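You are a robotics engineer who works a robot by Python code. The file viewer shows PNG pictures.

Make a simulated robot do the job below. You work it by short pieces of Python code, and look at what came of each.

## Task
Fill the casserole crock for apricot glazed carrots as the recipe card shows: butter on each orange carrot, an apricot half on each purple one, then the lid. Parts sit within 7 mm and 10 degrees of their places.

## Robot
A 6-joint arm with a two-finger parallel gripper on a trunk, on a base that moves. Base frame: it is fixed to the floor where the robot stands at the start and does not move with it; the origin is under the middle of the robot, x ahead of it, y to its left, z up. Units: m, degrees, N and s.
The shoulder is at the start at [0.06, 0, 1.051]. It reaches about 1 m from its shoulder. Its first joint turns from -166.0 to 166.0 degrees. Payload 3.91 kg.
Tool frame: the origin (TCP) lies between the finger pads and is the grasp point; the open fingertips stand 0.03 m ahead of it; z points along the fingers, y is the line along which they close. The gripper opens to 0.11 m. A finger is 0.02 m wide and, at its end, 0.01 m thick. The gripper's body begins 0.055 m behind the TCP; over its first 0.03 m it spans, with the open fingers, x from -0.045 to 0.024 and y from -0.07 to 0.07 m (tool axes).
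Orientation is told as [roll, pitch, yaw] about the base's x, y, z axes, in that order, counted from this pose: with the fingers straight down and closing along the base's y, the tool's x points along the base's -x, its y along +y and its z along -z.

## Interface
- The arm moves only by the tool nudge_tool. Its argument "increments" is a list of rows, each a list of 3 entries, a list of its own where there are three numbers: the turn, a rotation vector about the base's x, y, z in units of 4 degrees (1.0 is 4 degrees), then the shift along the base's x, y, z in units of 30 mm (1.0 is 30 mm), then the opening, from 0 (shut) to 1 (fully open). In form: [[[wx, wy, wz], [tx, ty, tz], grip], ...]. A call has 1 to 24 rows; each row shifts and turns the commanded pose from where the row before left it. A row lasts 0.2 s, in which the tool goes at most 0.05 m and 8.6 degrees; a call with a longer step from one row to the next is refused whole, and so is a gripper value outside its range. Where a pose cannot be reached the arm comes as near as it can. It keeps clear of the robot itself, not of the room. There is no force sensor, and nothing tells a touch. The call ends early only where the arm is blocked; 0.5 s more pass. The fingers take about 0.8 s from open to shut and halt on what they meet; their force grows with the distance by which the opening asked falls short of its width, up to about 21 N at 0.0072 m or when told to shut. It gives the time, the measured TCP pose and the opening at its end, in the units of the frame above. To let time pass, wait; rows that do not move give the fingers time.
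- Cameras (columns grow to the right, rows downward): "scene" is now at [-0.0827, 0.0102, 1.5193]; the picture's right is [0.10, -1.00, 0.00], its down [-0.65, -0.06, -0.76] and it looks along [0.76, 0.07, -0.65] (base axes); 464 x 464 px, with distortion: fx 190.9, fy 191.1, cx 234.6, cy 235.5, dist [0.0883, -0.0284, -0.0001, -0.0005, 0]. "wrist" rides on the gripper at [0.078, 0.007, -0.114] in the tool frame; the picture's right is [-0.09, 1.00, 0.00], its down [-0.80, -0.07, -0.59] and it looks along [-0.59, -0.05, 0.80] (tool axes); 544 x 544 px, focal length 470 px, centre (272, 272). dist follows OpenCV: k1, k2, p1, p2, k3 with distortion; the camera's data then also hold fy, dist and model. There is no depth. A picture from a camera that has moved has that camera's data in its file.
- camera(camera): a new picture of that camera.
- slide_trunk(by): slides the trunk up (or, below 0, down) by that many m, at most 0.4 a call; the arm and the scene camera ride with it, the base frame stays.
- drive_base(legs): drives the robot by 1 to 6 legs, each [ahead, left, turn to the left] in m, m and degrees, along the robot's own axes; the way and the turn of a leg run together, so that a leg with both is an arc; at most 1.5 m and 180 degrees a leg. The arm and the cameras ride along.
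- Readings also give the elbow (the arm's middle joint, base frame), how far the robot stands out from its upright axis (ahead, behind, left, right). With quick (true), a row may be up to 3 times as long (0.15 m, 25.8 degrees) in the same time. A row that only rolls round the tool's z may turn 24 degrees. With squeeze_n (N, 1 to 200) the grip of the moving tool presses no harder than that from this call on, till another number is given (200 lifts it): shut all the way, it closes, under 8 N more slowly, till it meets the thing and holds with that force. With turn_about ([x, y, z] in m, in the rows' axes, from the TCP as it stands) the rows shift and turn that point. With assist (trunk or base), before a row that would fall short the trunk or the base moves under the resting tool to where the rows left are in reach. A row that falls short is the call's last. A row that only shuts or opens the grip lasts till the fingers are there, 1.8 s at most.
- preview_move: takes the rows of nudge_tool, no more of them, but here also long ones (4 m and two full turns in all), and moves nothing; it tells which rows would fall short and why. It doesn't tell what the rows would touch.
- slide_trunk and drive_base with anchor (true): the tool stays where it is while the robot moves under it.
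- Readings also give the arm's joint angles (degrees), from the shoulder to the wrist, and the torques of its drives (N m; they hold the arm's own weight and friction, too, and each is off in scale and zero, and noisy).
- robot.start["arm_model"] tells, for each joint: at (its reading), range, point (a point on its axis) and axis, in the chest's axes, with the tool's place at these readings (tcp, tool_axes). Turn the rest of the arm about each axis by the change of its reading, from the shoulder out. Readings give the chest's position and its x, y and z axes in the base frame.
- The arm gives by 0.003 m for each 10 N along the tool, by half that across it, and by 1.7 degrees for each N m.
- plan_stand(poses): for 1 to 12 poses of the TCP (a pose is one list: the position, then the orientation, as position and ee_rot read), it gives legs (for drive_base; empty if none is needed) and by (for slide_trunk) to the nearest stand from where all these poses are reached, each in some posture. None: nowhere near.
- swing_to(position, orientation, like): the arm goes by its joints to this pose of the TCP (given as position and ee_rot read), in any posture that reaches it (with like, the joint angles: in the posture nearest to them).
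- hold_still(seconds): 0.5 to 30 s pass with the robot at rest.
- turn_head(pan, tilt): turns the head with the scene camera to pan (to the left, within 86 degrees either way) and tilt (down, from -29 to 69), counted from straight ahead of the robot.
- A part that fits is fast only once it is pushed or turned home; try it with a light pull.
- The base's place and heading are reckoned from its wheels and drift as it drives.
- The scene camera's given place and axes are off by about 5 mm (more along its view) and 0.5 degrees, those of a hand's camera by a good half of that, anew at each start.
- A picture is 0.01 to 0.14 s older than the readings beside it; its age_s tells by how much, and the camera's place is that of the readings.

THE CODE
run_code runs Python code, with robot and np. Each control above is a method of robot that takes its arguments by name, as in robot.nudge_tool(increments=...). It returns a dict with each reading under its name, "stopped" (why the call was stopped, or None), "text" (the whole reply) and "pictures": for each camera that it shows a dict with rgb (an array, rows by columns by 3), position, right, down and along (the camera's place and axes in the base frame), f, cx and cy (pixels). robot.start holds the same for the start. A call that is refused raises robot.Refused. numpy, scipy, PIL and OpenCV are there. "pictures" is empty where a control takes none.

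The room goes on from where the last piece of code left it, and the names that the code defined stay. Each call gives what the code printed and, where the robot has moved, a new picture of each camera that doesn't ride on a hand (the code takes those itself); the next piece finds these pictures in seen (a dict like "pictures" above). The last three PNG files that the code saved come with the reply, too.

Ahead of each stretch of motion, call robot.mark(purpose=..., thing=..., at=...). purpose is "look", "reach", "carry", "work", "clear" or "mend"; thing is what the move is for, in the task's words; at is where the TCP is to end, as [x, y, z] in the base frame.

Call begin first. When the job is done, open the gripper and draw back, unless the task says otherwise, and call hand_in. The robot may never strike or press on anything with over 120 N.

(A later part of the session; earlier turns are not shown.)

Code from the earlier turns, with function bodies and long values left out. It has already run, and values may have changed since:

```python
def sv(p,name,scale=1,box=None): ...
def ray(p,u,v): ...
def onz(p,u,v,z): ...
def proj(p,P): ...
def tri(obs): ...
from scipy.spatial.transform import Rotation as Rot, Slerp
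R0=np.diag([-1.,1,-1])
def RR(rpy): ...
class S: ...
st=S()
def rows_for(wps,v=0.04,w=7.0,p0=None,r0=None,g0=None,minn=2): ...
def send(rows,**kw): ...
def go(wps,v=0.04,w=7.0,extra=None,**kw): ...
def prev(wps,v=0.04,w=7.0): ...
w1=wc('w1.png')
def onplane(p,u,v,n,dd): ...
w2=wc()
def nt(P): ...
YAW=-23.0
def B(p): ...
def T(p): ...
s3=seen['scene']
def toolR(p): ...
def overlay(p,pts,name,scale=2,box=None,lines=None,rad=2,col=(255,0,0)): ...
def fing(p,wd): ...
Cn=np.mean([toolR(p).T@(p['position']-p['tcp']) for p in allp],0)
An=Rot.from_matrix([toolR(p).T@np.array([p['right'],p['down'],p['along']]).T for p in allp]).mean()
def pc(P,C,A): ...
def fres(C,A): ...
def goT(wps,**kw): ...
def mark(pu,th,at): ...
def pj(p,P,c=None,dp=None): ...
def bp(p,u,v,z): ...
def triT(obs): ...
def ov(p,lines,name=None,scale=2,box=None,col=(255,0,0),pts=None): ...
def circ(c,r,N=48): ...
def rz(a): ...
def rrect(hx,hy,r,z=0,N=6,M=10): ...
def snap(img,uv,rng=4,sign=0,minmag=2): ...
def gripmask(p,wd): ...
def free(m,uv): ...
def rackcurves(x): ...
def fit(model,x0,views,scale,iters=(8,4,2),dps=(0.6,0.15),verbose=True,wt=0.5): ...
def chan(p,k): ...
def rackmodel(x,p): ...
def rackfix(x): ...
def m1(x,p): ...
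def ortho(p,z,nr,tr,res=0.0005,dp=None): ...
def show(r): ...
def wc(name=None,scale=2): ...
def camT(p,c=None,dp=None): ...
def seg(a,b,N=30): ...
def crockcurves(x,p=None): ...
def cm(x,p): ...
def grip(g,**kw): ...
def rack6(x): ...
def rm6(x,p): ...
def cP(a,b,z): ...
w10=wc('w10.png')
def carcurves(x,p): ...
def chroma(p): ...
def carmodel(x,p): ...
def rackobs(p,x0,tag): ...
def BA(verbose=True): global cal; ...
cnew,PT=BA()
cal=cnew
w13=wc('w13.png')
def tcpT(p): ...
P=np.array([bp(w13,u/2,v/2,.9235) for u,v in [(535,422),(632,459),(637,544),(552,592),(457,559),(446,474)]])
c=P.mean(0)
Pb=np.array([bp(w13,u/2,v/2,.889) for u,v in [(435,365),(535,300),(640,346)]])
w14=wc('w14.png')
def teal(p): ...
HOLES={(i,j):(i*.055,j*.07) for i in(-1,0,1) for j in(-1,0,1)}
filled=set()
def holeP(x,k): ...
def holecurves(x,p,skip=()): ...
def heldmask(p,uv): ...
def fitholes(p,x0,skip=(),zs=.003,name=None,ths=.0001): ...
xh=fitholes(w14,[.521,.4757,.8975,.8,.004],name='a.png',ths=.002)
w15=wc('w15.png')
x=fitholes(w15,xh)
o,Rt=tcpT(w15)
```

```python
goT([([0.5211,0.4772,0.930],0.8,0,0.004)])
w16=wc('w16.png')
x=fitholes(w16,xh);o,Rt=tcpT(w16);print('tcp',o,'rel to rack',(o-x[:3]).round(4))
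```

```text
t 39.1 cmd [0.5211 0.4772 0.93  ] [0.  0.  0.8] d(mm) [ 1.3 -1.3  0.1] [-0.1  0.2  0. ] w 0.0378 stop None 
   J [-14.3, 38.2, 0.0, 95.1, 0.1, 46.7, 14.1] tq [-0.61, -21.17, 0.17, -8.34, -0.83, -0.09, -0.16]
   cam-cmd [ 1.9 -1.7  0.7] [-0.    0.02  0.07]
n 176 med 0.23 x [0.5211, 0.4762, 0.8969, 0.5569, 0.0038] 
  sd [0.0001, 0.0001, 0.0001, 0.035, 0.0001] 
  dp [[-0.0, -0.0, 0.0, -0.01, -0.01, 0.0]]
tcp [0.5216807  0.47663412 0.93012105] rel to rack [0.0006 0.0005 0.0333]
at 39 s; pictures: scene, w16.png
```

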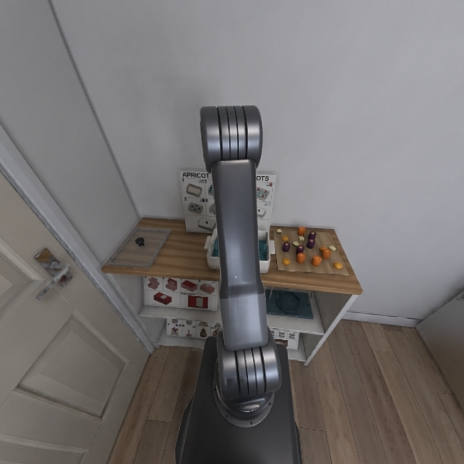

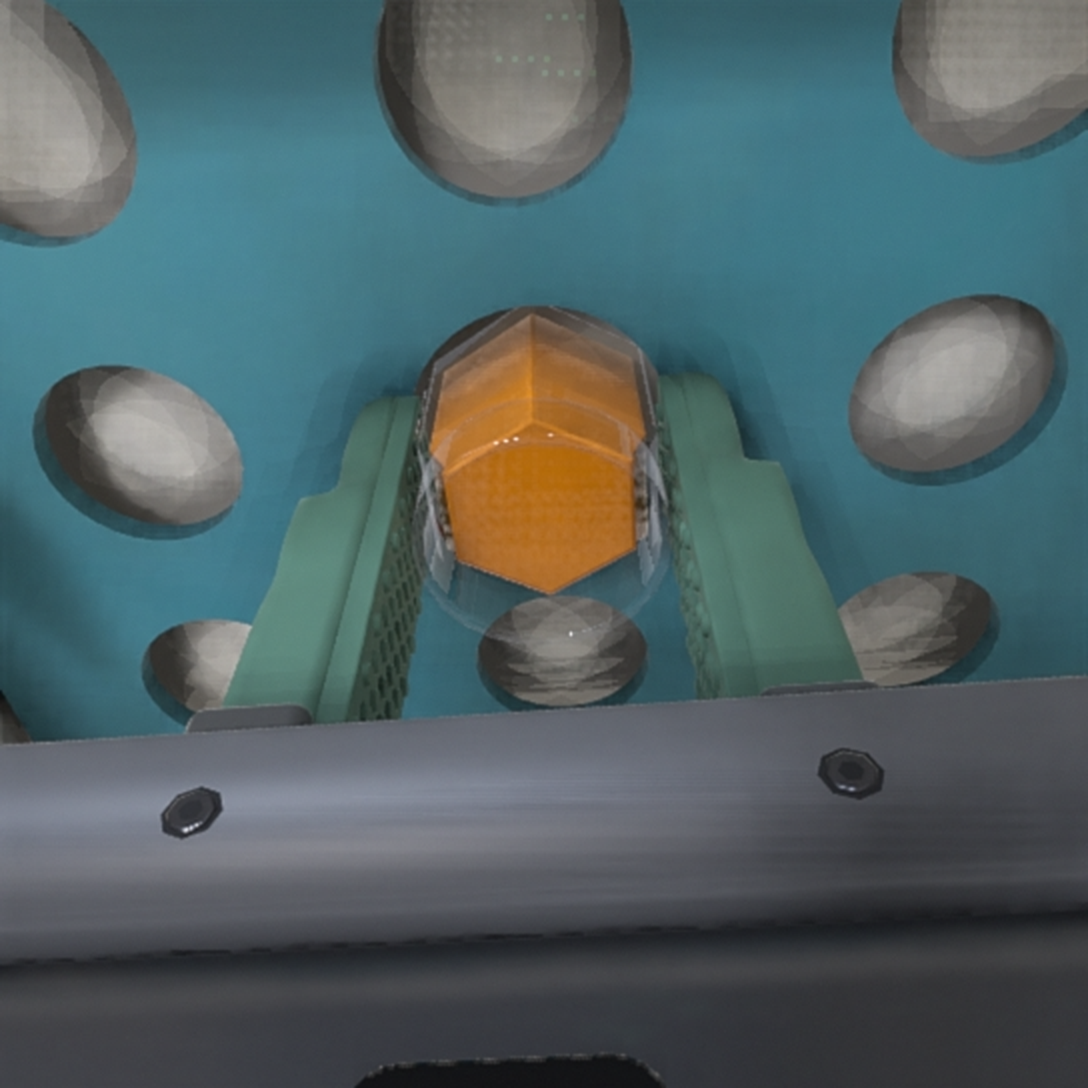

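```python
def gorows(parts,**kw):
    """parts: ('g',value) or ('p',[waypoints in table axes]) run as one call"""
    rows=[];p,q,g=st.p,st.R,st.g
    for kind,val in parts:
        if kind=='g': rows.append([[0,0,0],[0,0,0],val]);g=val
        else:
            wps=[(None if w[0] is None else B(w[0]),None if w[1] is None else ([0,0,YAW+w[1]] if np.isscalar(w[1]) else [w[1][0],w[1][1],YAW+w[1][2]]))+tuple(w[2:]) for w in val]
            rr,p,q,g=rows_for(wps,p0=p,r0=q,g0=g);rows+=rr
    if len(rows)>24: print('rows',len(rows))
    r=send(rows,**kw);st.p,st.R,st.g=p,q,g;show(r)
    if r['stopped']: raise RuntimeError('stopped')
    return r
def release(thing,g,ztop=0.995):
    p=T(st.p);mark('clear',thing,[p[0],p[1],ztop])
    gorows([('g',g),('p',[([p[0],p[1],p[2]+0.02],None,g,0.02),([p[0],p[1],ztop],None,g,0.035)])])
release('glaze jar in the middle hole',0.47)
w17=wc('w17.png')
x=fitholes(w17,xh,skip=[(0,0)])
```

```text
t 41.1 cmd [0.5211 0.4772 0.995 ] [0.  0.  0.8] d(mm) [ 1.8 -1.8  0.5] [-0.1  0.2  0. ] w 0.0517 stop None 
   J [-14.3, 31.7, 0.0, 92.3, 0.0, 56.1, 14.2] tq [-0.47, -20.91, 0.21, -10.5, -0.97, 0.09, -0.17]
   cam-cmd [ 1.9 -0.6 -0.2] [-0.09 -0.01  0.08]
n 166 med 0.24 x [0.5216, 0.4765, 0.8975, 0.5943, 0.0037] 
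  sd [0.0001, 0.0001, 0.0001, 0.0385, 0.0001] 
  dp [[-0.0, 0.0, 0.0, -0.01, -0.01, -0.0]]
at 41 s; pictures: scene, w17.png
```

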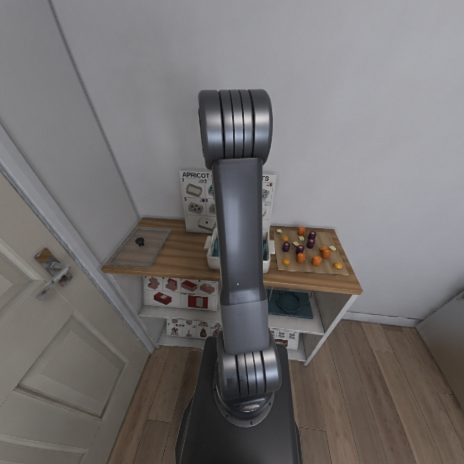

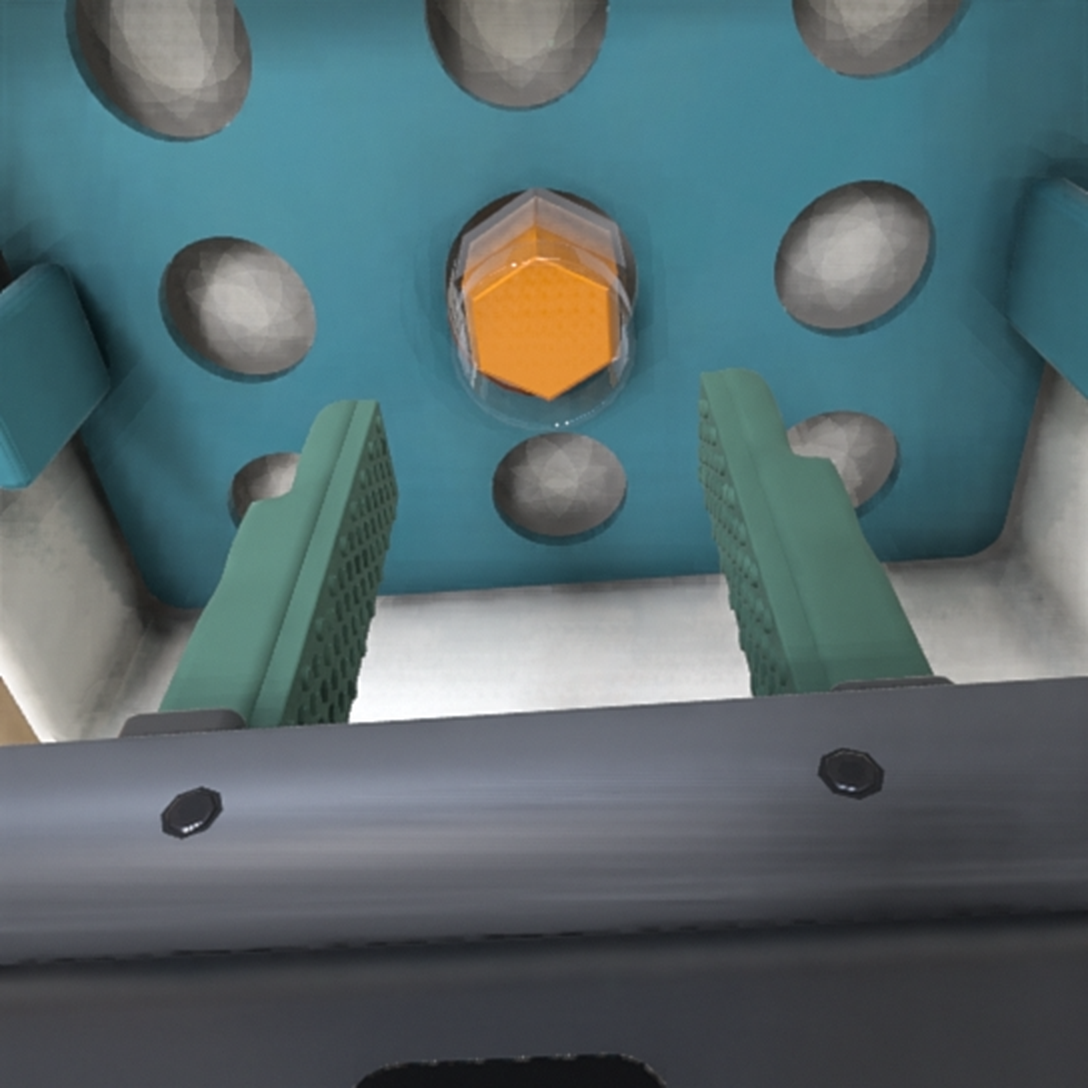

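```python
for z in(.918,.9205,.923):
    P=np.array([bp(w17,u/2,v/2,z) for u,v in [(536,259),(609,289),(615,361),(548,400),(477,370),(470,298)]]);c=P.mean(0);print(c.round(4),np.linalg.norm(P-c,axis=1).mean().round(4),np.degrees(np.arctan2(*(P-c)[:,1::-1].T)).round(1))
RACK=np.array([.5215,.4765,.8975,.57,.0038]);filled.add((0,0))
print('tab',bp(w17,50/2,265/2,.8975),bp(w17,108/2,385/2,.8975),[bp(w17,22/2,487/2,z).round(4) for z in(.92,.925,.93)])
OFF=np.array([.0006,-.0004,0])
def fetch(thing,xy,z,yaw,g,via=None,zc=1.0,**kw):
    p=T(st.p);tg=np.array([xy[0],xy[1],z])-OFF;mark('reach',thing,tg)
    y0=st.R.as_euler('xyz',degrees=True)[2]-YAW
    d=tg-p;d[2]=0;L=np.linalg.norm(d);u=d/L
    a=p+u*0.04;a[2]=max(p[2],zc)+0.005;b=tg-u*0.03;b[2]=zc;c=tg.copy();c[2]=max(0.972,z+0.035)
    f=lambda s:y0+(yaw-y0)*s
    gorows([('p',[(a,f(.12),g),(b,f(.9),g),(c,yaw,g),(tg,yaw,g,0.02)]),('g',0.0)],**kw)
def heldcarrot(p,name=None):
    o,Rt=tcpT(p);c=o.copy()
    m=(chroma(p)[...,0]<75)&(chroma(p)[...,1]>45)&(p['rgb'][...,0]>130)
    x0=[c[0],c[1],.924,.015,.0062,.889]
    def mod(x,p): return [(cu,chroma(p),0,None) for cu in carcurves(x,p)[:3]]
    x,E=fit(mod,x0,[p],[.01,.01,.0003,.0003,.0005,.0005],iters=(10,6,3,2),dps=(.01,.001),verbose=False)
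    h=Rt.T@(np.array([x[0],x[1],x[5]])-o);print('carrot',x.round(4),'bottom in hand',h.round(4))
    if name: ov(p,carcurves(x,p)[:3],name,pts=E[0])
    return h
fetch('orange carrot',PT['O1'],0.936,0,0.43)
p=wc();H=heldcarrot(p,'a.png')
```

```text
[0.5228 0.4766 0.918 ] 0.0164 [-1.795e+02  1.197e+02  6.200e+01 -1.000e-01 -6.210e+01 -1.203e+02]
[0.5217 0.4767 0.9205] 0.0162 [-1.795e+02  1.197e+02  6.200e+01 -1.000e-01 -6.210e+01 -1.203e+02]
[0.5206 0.4768 0.923 ] 0.0159 [-1.795e+02  1.197e+02  6.200e+01 -1.000e-01 -6.210e+01 -1.203e+02]
tab [0.50776961 0.36753341 0.8975    ] [0.53761887 0.37010395 0.8975    ] [array([0.5512, 0.3534, 0.92  ]), array([0.5482, 0.357 , 0.925 ]), array([0.5452, 0.3605, 0.93  ])]
t 45.0 cmd [0.505  0.2134 0.936 ] [ 0.  0. -0.] d(mm) [ 1.9 -0.6 -0.2] [0.4 0.  0. ] w 0.0305 stop None 
   J [18.6, 40.1, 0.0, 89.9, 0.5, 50.1, -18.1] tq [-0.78, -25.38, 0.74, -9.4, -0.97, 0.03, -0.15]
   cam-cmd [ 1.3 -1.2 -0. ] [ 0.29 -0.03  0.01]
carrot [0.5052 0.2135 0.9241 0.015  0.006  0.8888] bottom in hand [ 0.0005 -0.      0.0472]
at 45 s; pictures: scene, a.png
```

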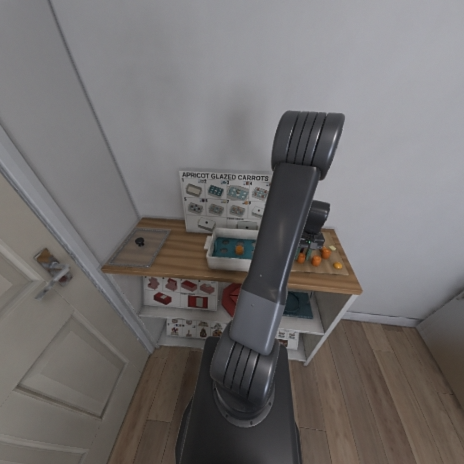

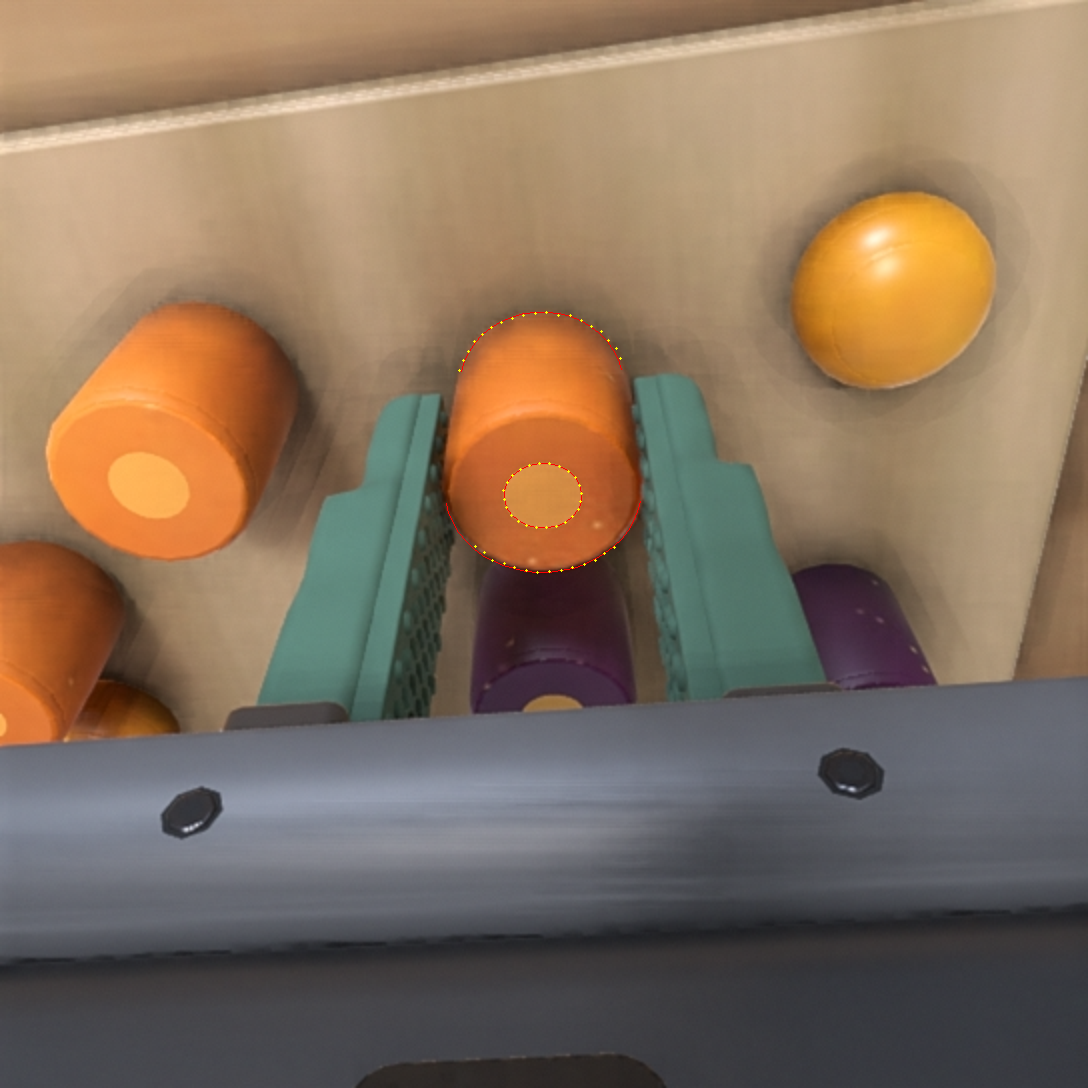

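```python
def toolT(yaw): return rz(yaw)@R0
def carry(thing,dest,h,yaw,gap,zc=None,zend=None):
    """bring the held part's underside (h, tool axes) to 'gap' above dest"""
    p=T(st.p);y0=st.R.as_euler('xyz',degrees=True)[2]-YAW
    tg=np.array(dest)-toolT(yaw)@h-OFF
    mark('carry',thing,tg if zend is None else [tg[0],tg[1],zend]);tg[2]+=gap
    zc=zc or 0.949+h[2]+0.018
    d=tg-p;d[2]=0;u=d/np.linalg.norm(d);f=lambda s:y0+(yaw-y0)*s
    a=p+[0,0,0.02];a2=p+[0,0,0.05];b=p+u*0.025;b[2]=zc;c=tg-u*0.02;c[2]=zc;e=tg.copy();e[2]=max(zc-0.022,tg[2]+0.012)
    gorows([('p',[(a,y0,0,0.025),(a2,f(.03),0),(b,f(.15),0),(c,f(.92),0),(e,yaw,0),(tg,yaw,0,0.02)])])
def hover_check(k,h,name='a.png',zs=.002):
    p=wc();x=fitholes(p,RACK,zs=zs,name=name);o,Rt=tcpT(p);b=o+Rt@h;e=holeP(x,k)-b
    print('bottom',b.round(4),'hole',holeP(x,k).round(4),'err mm',(e*1000).round(1));return e,p
carry('orange carrot into the back left corner hole',holeP(RACK,(1,1)),H,0.6,0.006,zend=0.935)
e,p=hover_check((1,1),H)
```

```text
t 48.7 cmd [0.5757 0.5475 0.9507] [0.  0.  0.6] d(mm) [ 1.   0.  -0.6] [ 0.2  0.1 -0.2] w 0.0305 stop None 
   J [-20.1, 42.3, 0.0, 82.4, 0.2, 55.3, 20.3] tq [0.07, -26.85, 0.52, -10.49, -0.92, 0.02, -0.16]
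   cam-cmd [ 1.6 -1.4 -1.3] [ 0.08 -0.1  -0.13]
n 80 med 0.25 x [0.5219, 0.4765, 0.897, 0.5678, 0.0037] 
  sd [0.0001, 0.0001, 0.0002, 0.0571, 0.0001] 
  dp [[-0.0, -0.0, 0.0, -0.0, -0.01, -0.0]]
bottom [0.5758 0.5472 0.9032] hole [0.5762 0.5471 0.897 ] err mm [ 0.4 -0.2 -6.2]
at 49 s; pictures: scene, a.png
```

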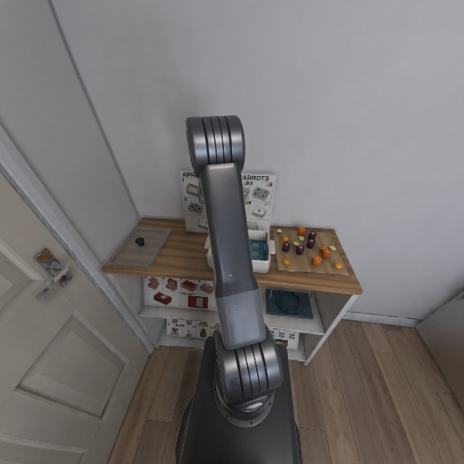

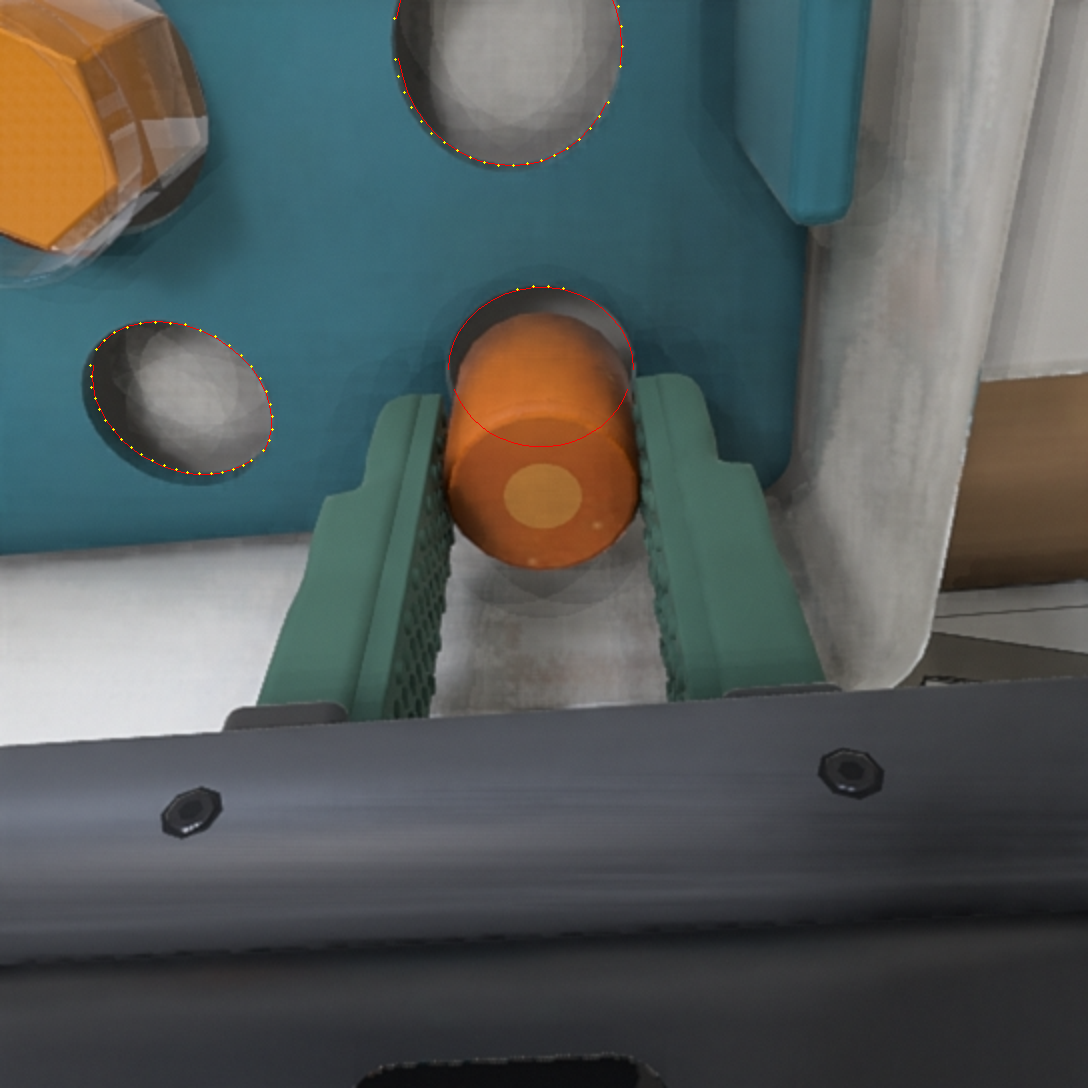

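```python
def setdown(e,depth=0.0093):
    p=T(st.p);a=p+[e[0],e[1],-0.002];b=p+[e[0],e[1],e[2]-depth]
    gorows([('p',[(a,None,0,0.008),(b,None,0,0.008)])])
setdown(e)
release('orange carrot in the back left corner',0.40);filled.add((1,1))
def checkcarrot(p,k,name=None,x=None):
    c=holeP(RACK if x is None else x,k);x0=[c[0],c[1],.9235,.015,.0062,.8885]
    def mod(x,p): return [(cu,chroma(p),0,None) for cu in carcurves(x,p)[:2]]
    xx,E=fit(mod,x0,[p],[.01,.01,.0003,.0003,.0005,.0001],iters=(8,4,2),dps=(.01,.001),verbose=False)
    print(k,'top',xx.round(4),'off mm',((xx[:2]-c[:2])*1000).round(1))
    if name: ov(p,carcurves(xx,p)[:2],name,pts=E[0])
    return xx[:3]
TOP={}
p=wc();TOP[(1,1)]=checkcarrot(p,(1,1),'a.png')
```

```text
t 49.6 cmd [0.5762 0.5473 0.9351] [0.  0.  0.6] d(mm) [ 2.9 -0.5  0.4] [ 0.2  0.1 -0.2] w 0.0305 stop None 
   J [-20.0, 43.8, 0.0, 82.8, 0.2, 53.4, 20.2] tq [0.09, -27.21, 0.57, -10.06, -0.87, 0.06, -0.22]
t 51.5 cmd [0.5762 0.5473 0.995 ] [0.  0.  0.6] d(mm) [ 2.7 -0.5 -0.2] [0.1 0.  0.3] w 0.0446 stop None 
   J [-20.0, 38.7, 0.0, 80.0, 0.2, 61.3, 19.8] tq [-0.24, -25.03, 0.5, -11.86, -0.97, 0.07, -0.16]
   cam-cmd [ 3.6 -2.  -1. ] [-0.02  0.02  0.41]
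(1, 1) top [0.5758 0.5473 0.9235 0.0153 0.0059 0.8885] off mm [-0.   0.3]
at 52 s; pictures: scene, a.png
```

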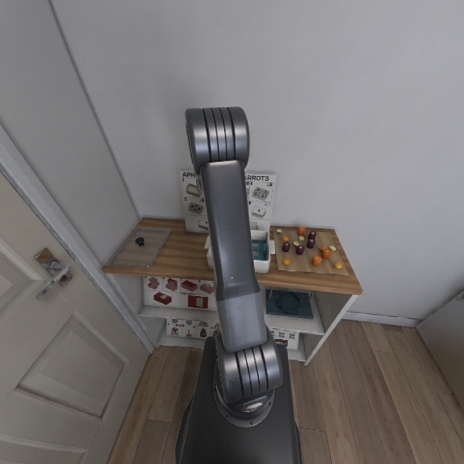

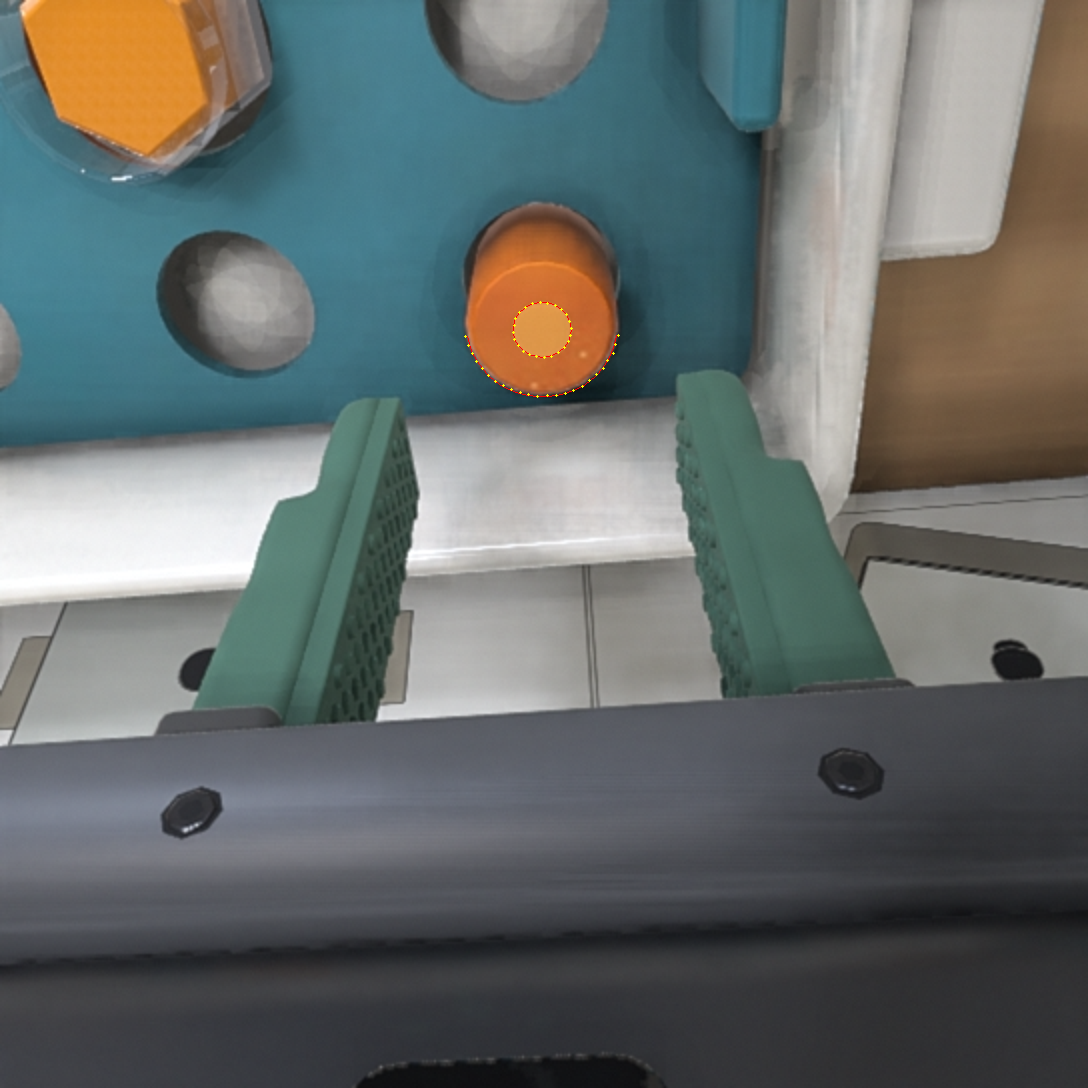

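```python
fetch('orange carrot',PT['O2'],0.936,0,0.43)
p=wc();H=heldcarrot(p,'b.png')
assert 0.027<p['wd']<0.033 and np.linalg.norm(H[:2])<0.004
carry('orange carrot into the front left corner hole',holeP(RACK,(-1,1)),H,0.6,0.006,zend=0.935)
e,p=hover_check((-1,1),H)
```

```text
t 56.3 cmd [0.4975 0.1531 0.936 ] [ 0.  0. -0.] d(mm) [ 0.7 -0.7 -1.1] [0.3 0.  0. ] w 0.0303 stop None 
   J [25.5, 42.2, 0.0, 86.0, 0.3, 51.9, -25.0] tq [-0.7, -26.32, 0.68, -10.02, -0.98, 0.0, -0.16]
   cam-cmd [ 1.8 -2.9 -1.8] [ 0.33  0.03 -0.01]
carrot [0.498  0.1529 0.9244 0.0145 0.0059 0.8881] bottom in hand [-0.      0.      0.0473]
t 60.7 cmd [0.4652 0.5463 0.9508] [0.  0.  0.6] d(mm) [1.6 0.4 0.3] [ 0.1  0.1 -0.1] w 0.0303 stop None 
   J [-25.4, 32.3, 0.0, 101.5, 0.2, 46.2, 25.5] tq [-0.24, -20.43, 0.46, -8.83, -0.95, 0.04, -0.13]
   cam-cmd [ 1.  -1.2 -1.3] [0.18 0.02 0.03]
n 53 med 0.23 x [0.5211, 0.4768, 0.8981, 0.6378, 0.0037] 
  sd [0.0002, 0.0002, 0.0003, 0.0965, 0.0001] 
  dp [[-0.0, -0.0, -0.0, -0.0, -0.0, -0.0]]
bottom [0.4657 0.5464 0.9033] hole [0.4653 0.5462 0.8981] err mm [-0.4 -0.3 -5.2]
at 61 s; pictures: scene, b.png, a.png
```

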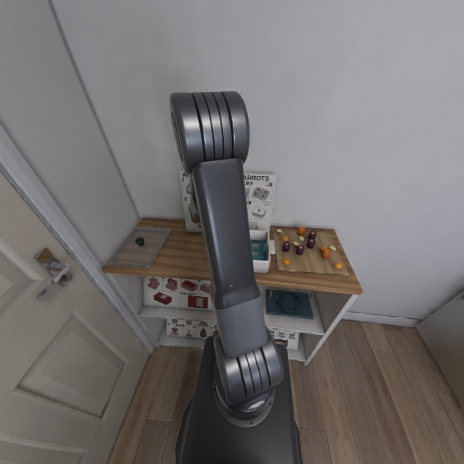

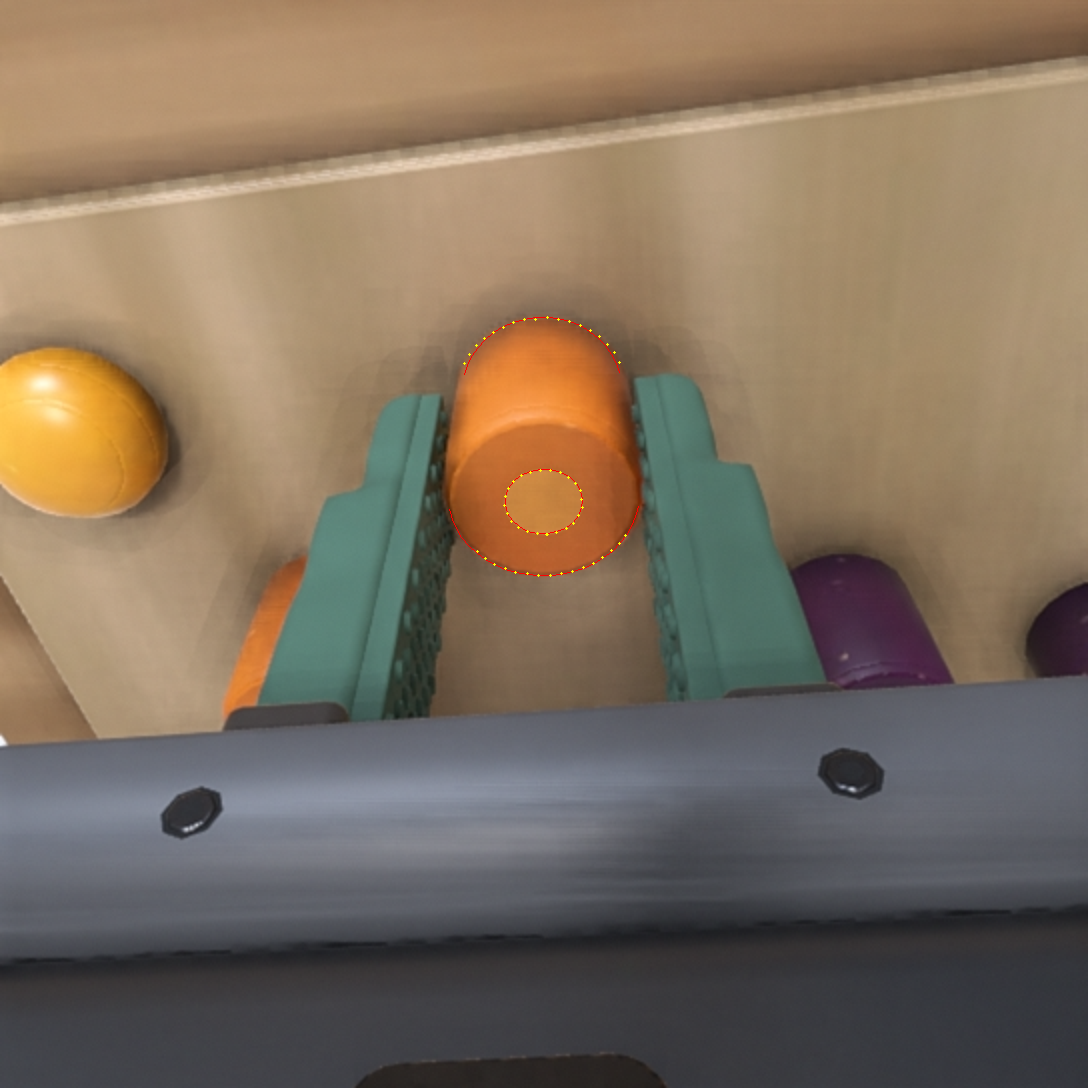

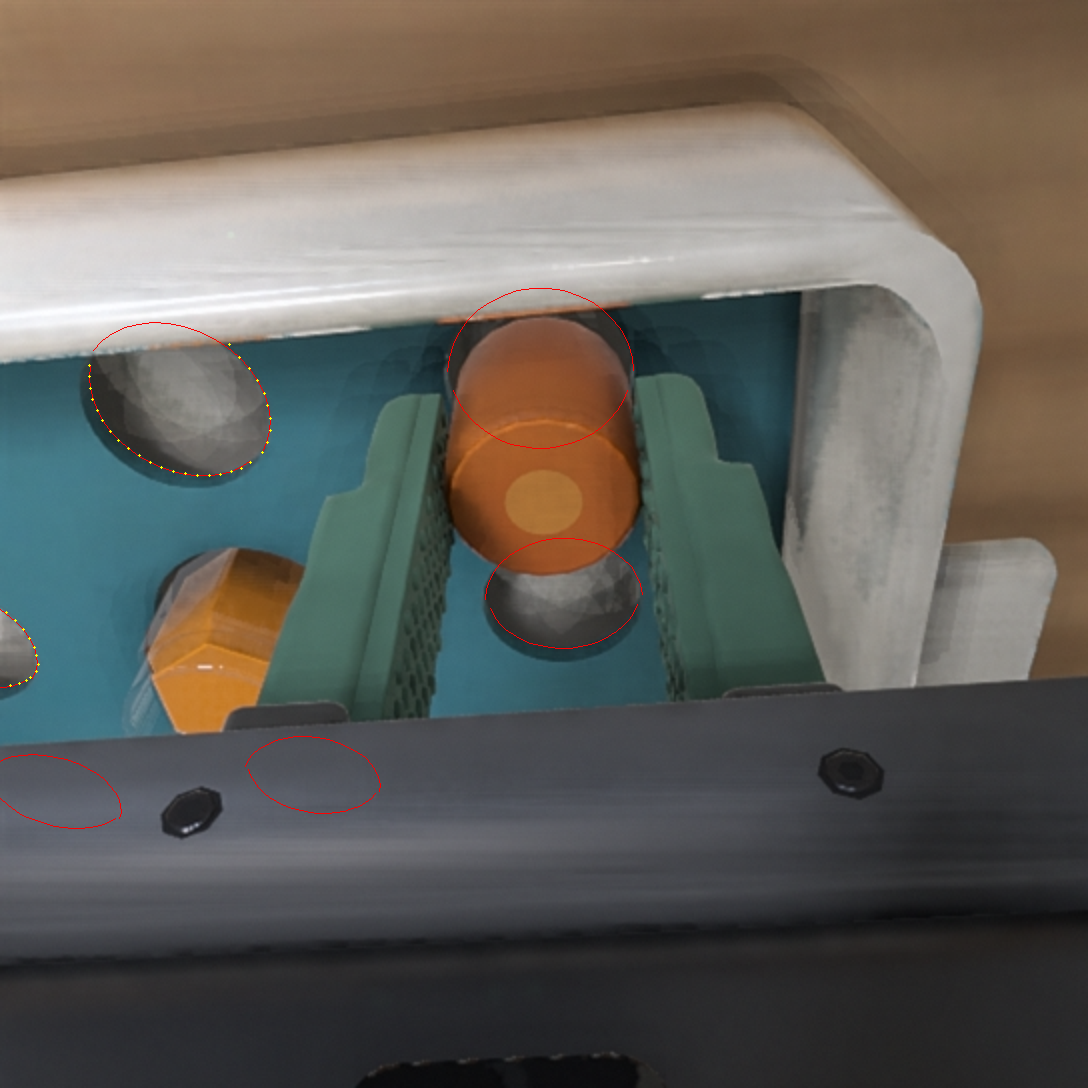

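```python
e[2]=-0.0058;setdown(e)
release('orange carrot in the front left corner',0.40);filled.add((-1,1))
p=wc();TOP[(-1,1)]=checkcarrot(p,(-1,1),'a.png');pFL=p
fetch('orange carrot',PT['O4'],0.936,0,0.41)
p=wc();H=heldcarrot(p,'b.png');pO4=p
```

```text
t 61.6 cmd [0.4648 0.546  0.9357] [0.  0.  0.6] d(mm) [0.6 0.3 0.8] [ 0.1  0.1 -0.1] w 0.0303 stop None 
   J [-25.5, 34.0, 0.0, 102.1, 0.2, 43.8, 25.5] tq [-0.46, -20.71, 0.43, -8.77, -0.86, 0.04, -0.15]
t 63.4 cmd [0.4648 0.546  0.995 ] [0.  0.  0.6] d(mm) [ 0.2 -2.3  1. ] [ 0.1  0.1 -0.1] w 0.0444 stop None 
   J [-25.4, 27.4, 0.0, 99.3, 0.2, 53.3, 25.5] tq [0.05, -19.18, 0.59, -10.75, -0.99, 0.11, -0.12]
   cam-cmd [ 1.7 -1.3 -0.2] [ 0.09 -0.01 -0.01]
(-1, 1) top [0.4649 0.5458 0.9235 0.0152 0.0059 0.8885] off mm [-0.9 -0.2]
t 68.3 cmd [0.6872 0.1846 0.936 ] [ 0.  0. -0.] d(mm) [ 1.3 -0.5 -1.8] [0.2 0.1 0.1] w 0.0303 stop None 
   J [16.1, 58.8, 0.0, 52.0, 0.2, 69.2, -15.4] tq [-0.55, -34.89, 0.82, -12.19, -1.2, 0.05, -0.11]
   cam-cmd [ 1.6 -1.  -1.6] [0.13 0.03 0.08]
carrot [0.6885 0.1845 0.9242 0.0147 0.006  0.8884] bottom in hand [-0.0009 -0.      0.0469]
at 68 s; pictures: scene, a.png, b.png
```

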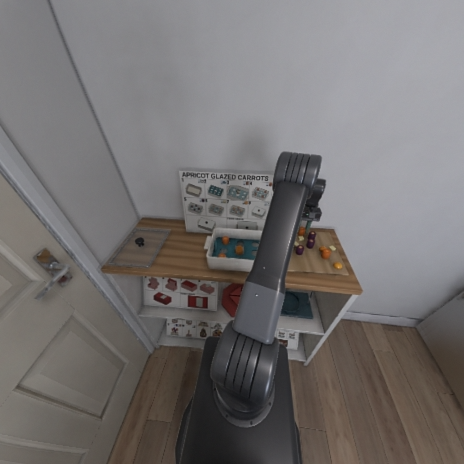

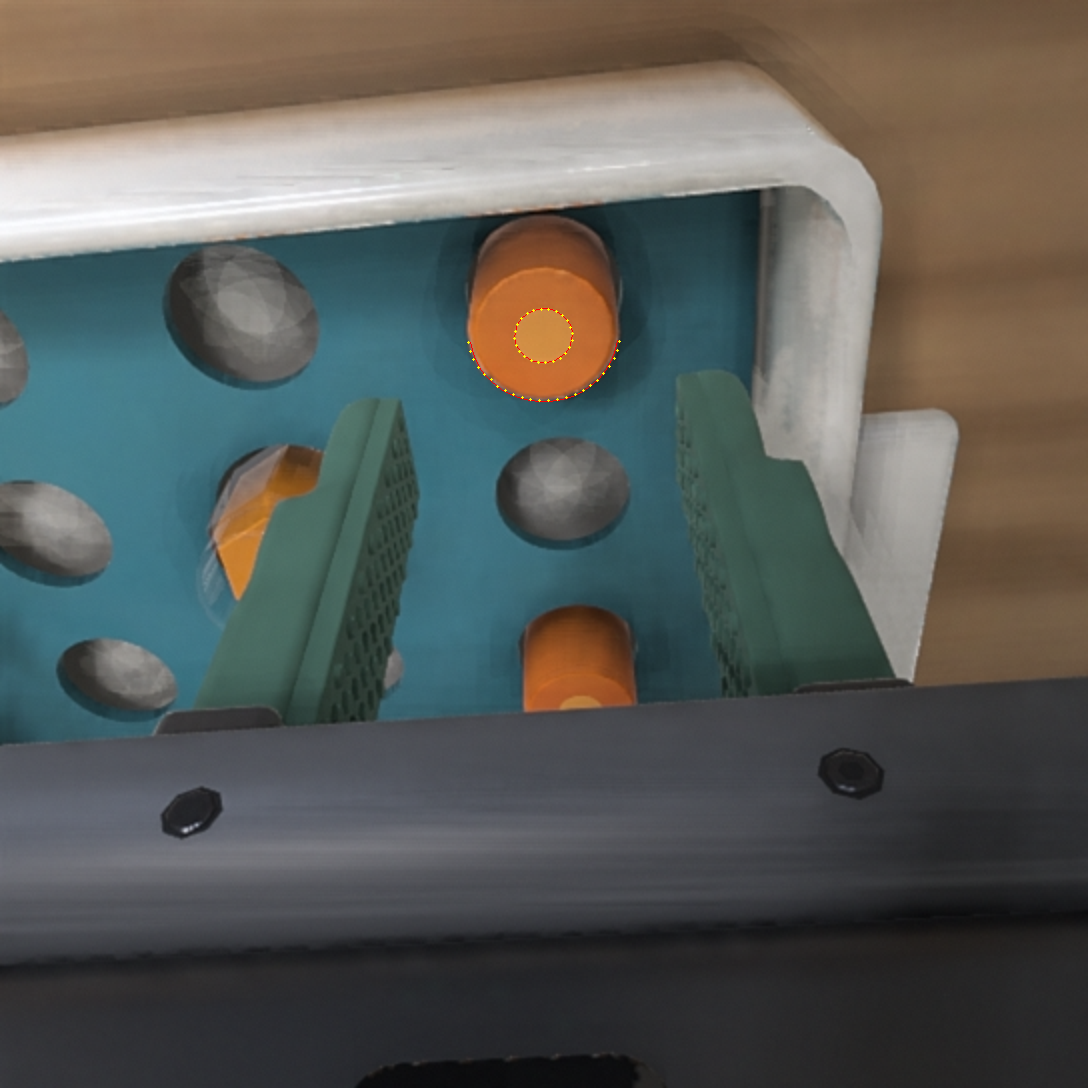

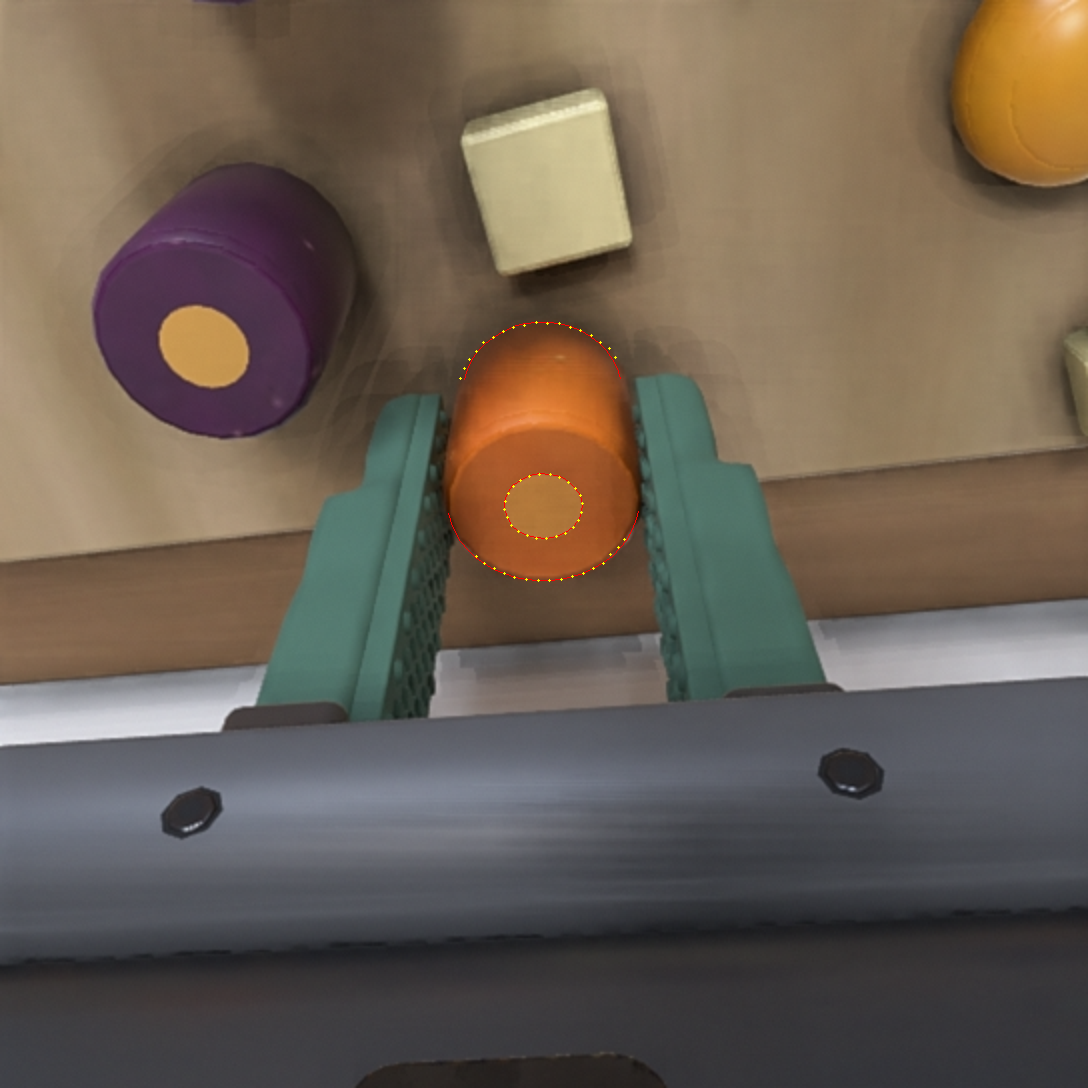

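```python
for a_,b_ in [((493,560),(125.7,16.3)),((497,703),(141.7,134)),((329,565),(0.7,29.7)),((322,710),(20.7,145.7)),((828,545),(544-857/3,544-180-1088/3))]:
    print(triT([(w1,a_[0]/2,a_[1]/2),(w2,*b_)]))
for uv in [(276.5,176),(270.5,238.5)]:
    o,d=ray(s3,*uv);o=T(o);d=T(d);print([(o+d*(nn-o[0])/d[0]).round(3) for nn in(.665,.70,.75)])
print('wall foot',bp(pO4,250,320,.88),'card edge in w1',bp(w1,158,245,.885),bp(w1,152,360,1.0))
```

```text
(array([0.6606, 0.4545, 0.9847]), [[0.1, 0.5], [-0.4, -0.9]])
(array([0.6788, 0.4549, 1.0667]), [[-0.1, -0.3], [0.3, 0.4]])
(array([0.6659, 0.3567, 0.9816]), [[0.3, 1.3], [-1.3, -2.3]])
(array([0.682 , 0.357 , 1.0661]), [[0.1, 0.3], [-0.3, -0.4]])
(array([0.4084, 0.5604, 1.137 ]), [[-2.8, -12.9], [9.8, 43.8]])
[array([0.665, 0.347, 1.203]), array([0.7  , 0.343, 1.188]), array([0.75 , 0.337, 1.167])]
[array([0.665, 0.329, 0.878]), array([0.7  , 0.325, 0.848]), array([0.75 , 0.318, 0.804])]
wall foot [0.75489348 0.16860758 0.88      ] card edge in w1 [0.71567438 0.32804545 0.885     ] [0.84539852 0.30222754 1.        ]
at 68 s; pictures: none, as the robot has not moved
```

```python
def carry(thing,dest,h,yaw,gap,zc=None,zend=None,via=None,slow=0.012):
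    p=T(st.p);y0=st.R.as_euler('xyz',degrees=True)[2]-YAW
    tg=np.array(dest)-toolT(yaw)@h-OFF
    mark('carry',thing,tg+[0,0,gap] if zend is None else [tg[0],tg[1],zend]);tg[2]+=gap
    zc=zc or 0.949+h[2]+0.018
    un=lambda d:np.array([d[0],d[1],0])/np.hypot(d[0],d[1])
    v=None if via is None else np.array([via[0],via[1],zc])
    u=un((tg if v is None else v)-p);u2=un(tg-(p if v is None else v));f=lambda s:y0+(yaw-y0)*s
    a=p+[0,0,0.02];a2=p+[0,0,0.05];b=p+u*0.025;b[2]=zc;c=tg-u2*0.02;c[2]=zc;e=tg.copy();e[2]=max(zc-0.022,tg[2]+0.025);e2=tg+[0,0,0.022]
    W=[(a,y0,0,0.025),(a2,f(.03),0),(b,f(.15),0)]+([] if v is None else [(v,f(.45),0)])+[(c,f(.92),0),(e,yaw,0),(e2,yaw,0,0.025),(tg,yaw,0,slow)]
    gorows([('p',W)])
H[2]=0.0472
carry('orange carrot into the back right corner hole',holeP(RACK,(1,-1)),H,0.6,-0.0093,via=(0.60,0.25))
e,p=hover_check((1,-1),H)
```

```text
t 72.1 cmd [0.5757 0.4075 0.9354] [0.  0.  0.6] d(mm) [ 1.3 -1.4 -0.4] [ 0.1  0.  -0.2] w 0.0303 stop None 
   J [-4.8, 42.4, 0.0, 85.7, 0.1, 51.8, 5.0] tq [-0.14, -25.61, 0.45, -10.69, -0.9, 0.12, -0.19]
   cam-cmd [ 3.1 -2.9 -1.5] [ 0.04 -0.09 -0.13]
n 77 med 0.23 x [0.5214, 0.4765, 0.8978, 0.5891, 0.0038] 
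  sd [0.0001, 0.0001, 0.0001, 0.0559, 0.0001] 
  dp [[0.0, 0.0, -0.0, 0.01, -0.01, -0.0]]
bottom [0.5776 0.4066 0.8879] hole [0.5771 0.407  0.8978] err mm [-0.4  0.4  9.9]
at 72 s; pictures: scene, a.png
```

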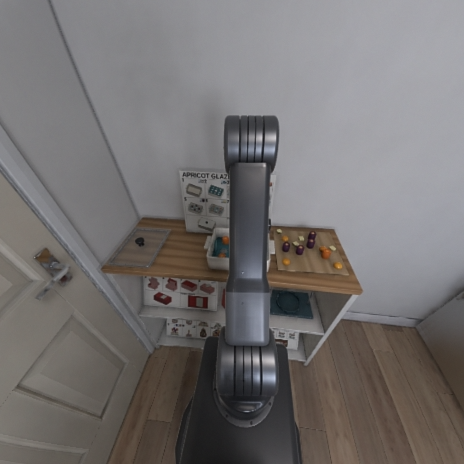

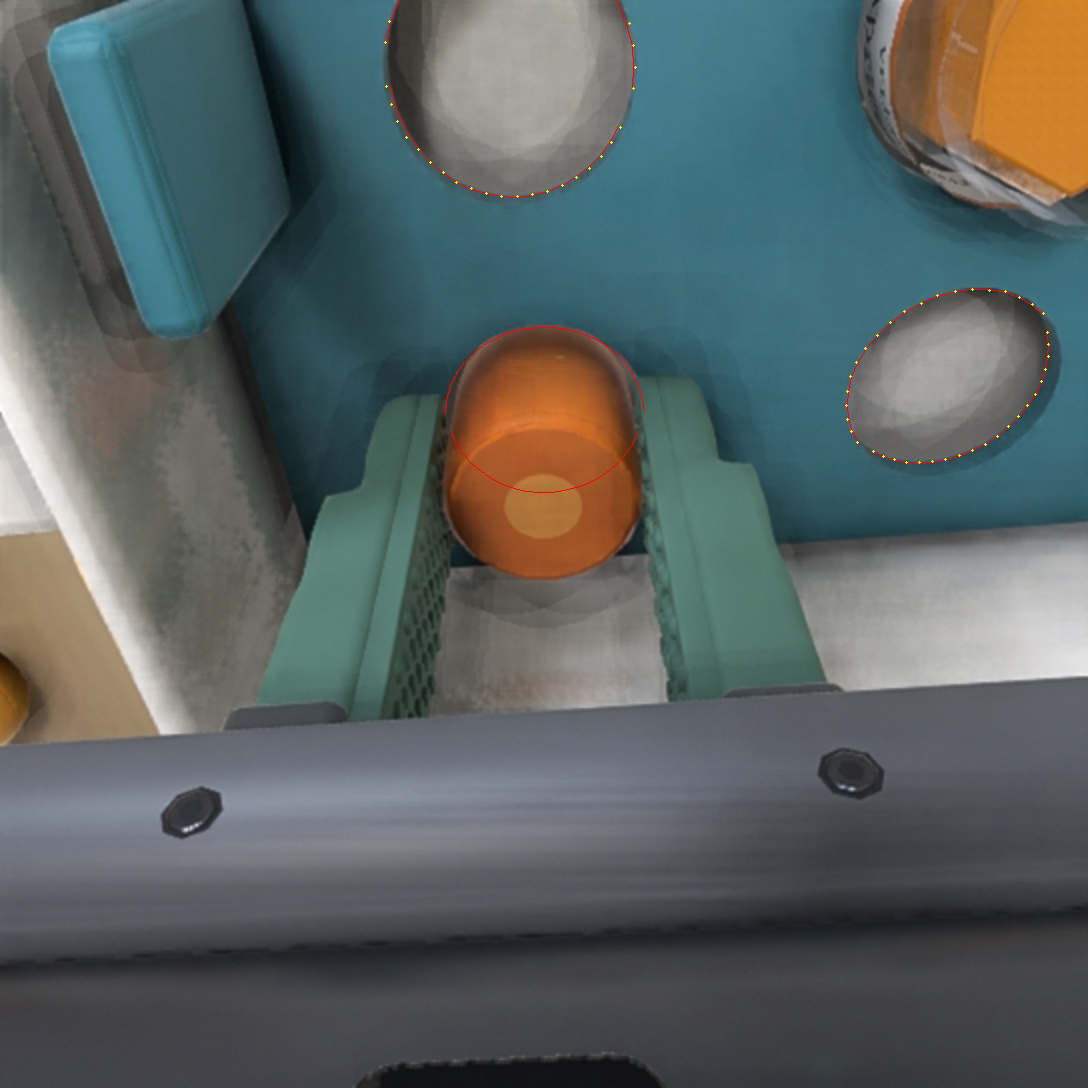

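```python
release('orange carrot in the back right corner',0.40);filled.add((1,-1))
p=wc();TOP[(1,-1)]=checkcarrot(p,(1,-1),'a.png');pBR=p
fetch('orange carrot',PT['O3'],0.936,0,0.43)
p=wc();H=heldcarrot(p,'b.png');pO3=p
assert 0.027<p['wd']<0.033 and np.linalg.norm(H[:2])<0.004
carry('orange carrot into the front right corner hole',holeP(RACK,(-1,-1)),H,0.6,-0.0093)
e,p=hover_check((-1,-1),H,'c.png')
```

```text
t 74.0 cmd [0.5757 0.4075 0.995 ] [0.  0.  0.6] d(mm) [ 2.1 -1.2 -0.4] [ 0.1  0.  -0.2] w 0.0435 stop None 
   J [-4.8, 37.0, 0.0, 83.1, 0.1, 59.8, 5.0] tq [-0.39, -24.13, 0.42, -11.63, -0.97, 0.09, -0.13]
   cam-cmd [ 2.5 -1.9 -1.8] [ 0.03  0.05 -0.01]
(1, -1) top [0.5772 0.4074 0.9235 0.0152 0.0059 0.8885] off mm [0.  0.4]
t 78.3 cmd [0.5437 0.1037 0.936 ] [ 0.  0. -0.] d(mm) [ 2.1 -0.6 -0.9] [ 0.2 -0.1  0.1] w 0.0306 stop None 
   J [27.9, 48.6, 0.0, 73.1, 0.3, 58.2, -27.4] tq [-0.77, -29.57, 0.76, -10.63, -0.98, 0.01, -0.21]
   cam-cmd [ 2.  -2.3 -2. ] [ 0.14 -0.14  0.02]
carrot [0.5448 0.1033 0.9244 0.0146 0.006  0.8881] bottom in hand [-0.     -0.0001  0.0474]
t 82.3 cmd [0.4666 0.4064 0.9356] [0.  0.  0.6] d(mm) [ 0.4 -0.6 -0.5] [0.3 0.  0. ] w 0.0306 stop None 
   J [-6.1, 32.6, 0.0, 105.1, 0.4, 42.2, 6.1] tq [-0.09, -19.41, 0.69, -7.7, -0.78, 0.06, -0.14]
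   cam-cmd [ 1.2 -3.3 -1.3] [ 0.26  0.11 -0.04]
n 37 med 0.09 x [0.5213, 0.4767, 0.8991, 0.564, 0.0038] 
  sd [0.0003, 0.0019, 0.0005, 1.9641, 0.0001] 
  dp [[-0.0, 0.0, -0.0, 0.0, 0.0, -0.0]]
bottom [0.4668 0.406  0.8878] hole [0.467  0.4061 0.8991] err mm [ 0.2  0.1 11.3]
at 82 s; pictures: scene, a.png, b.png, c.png
```

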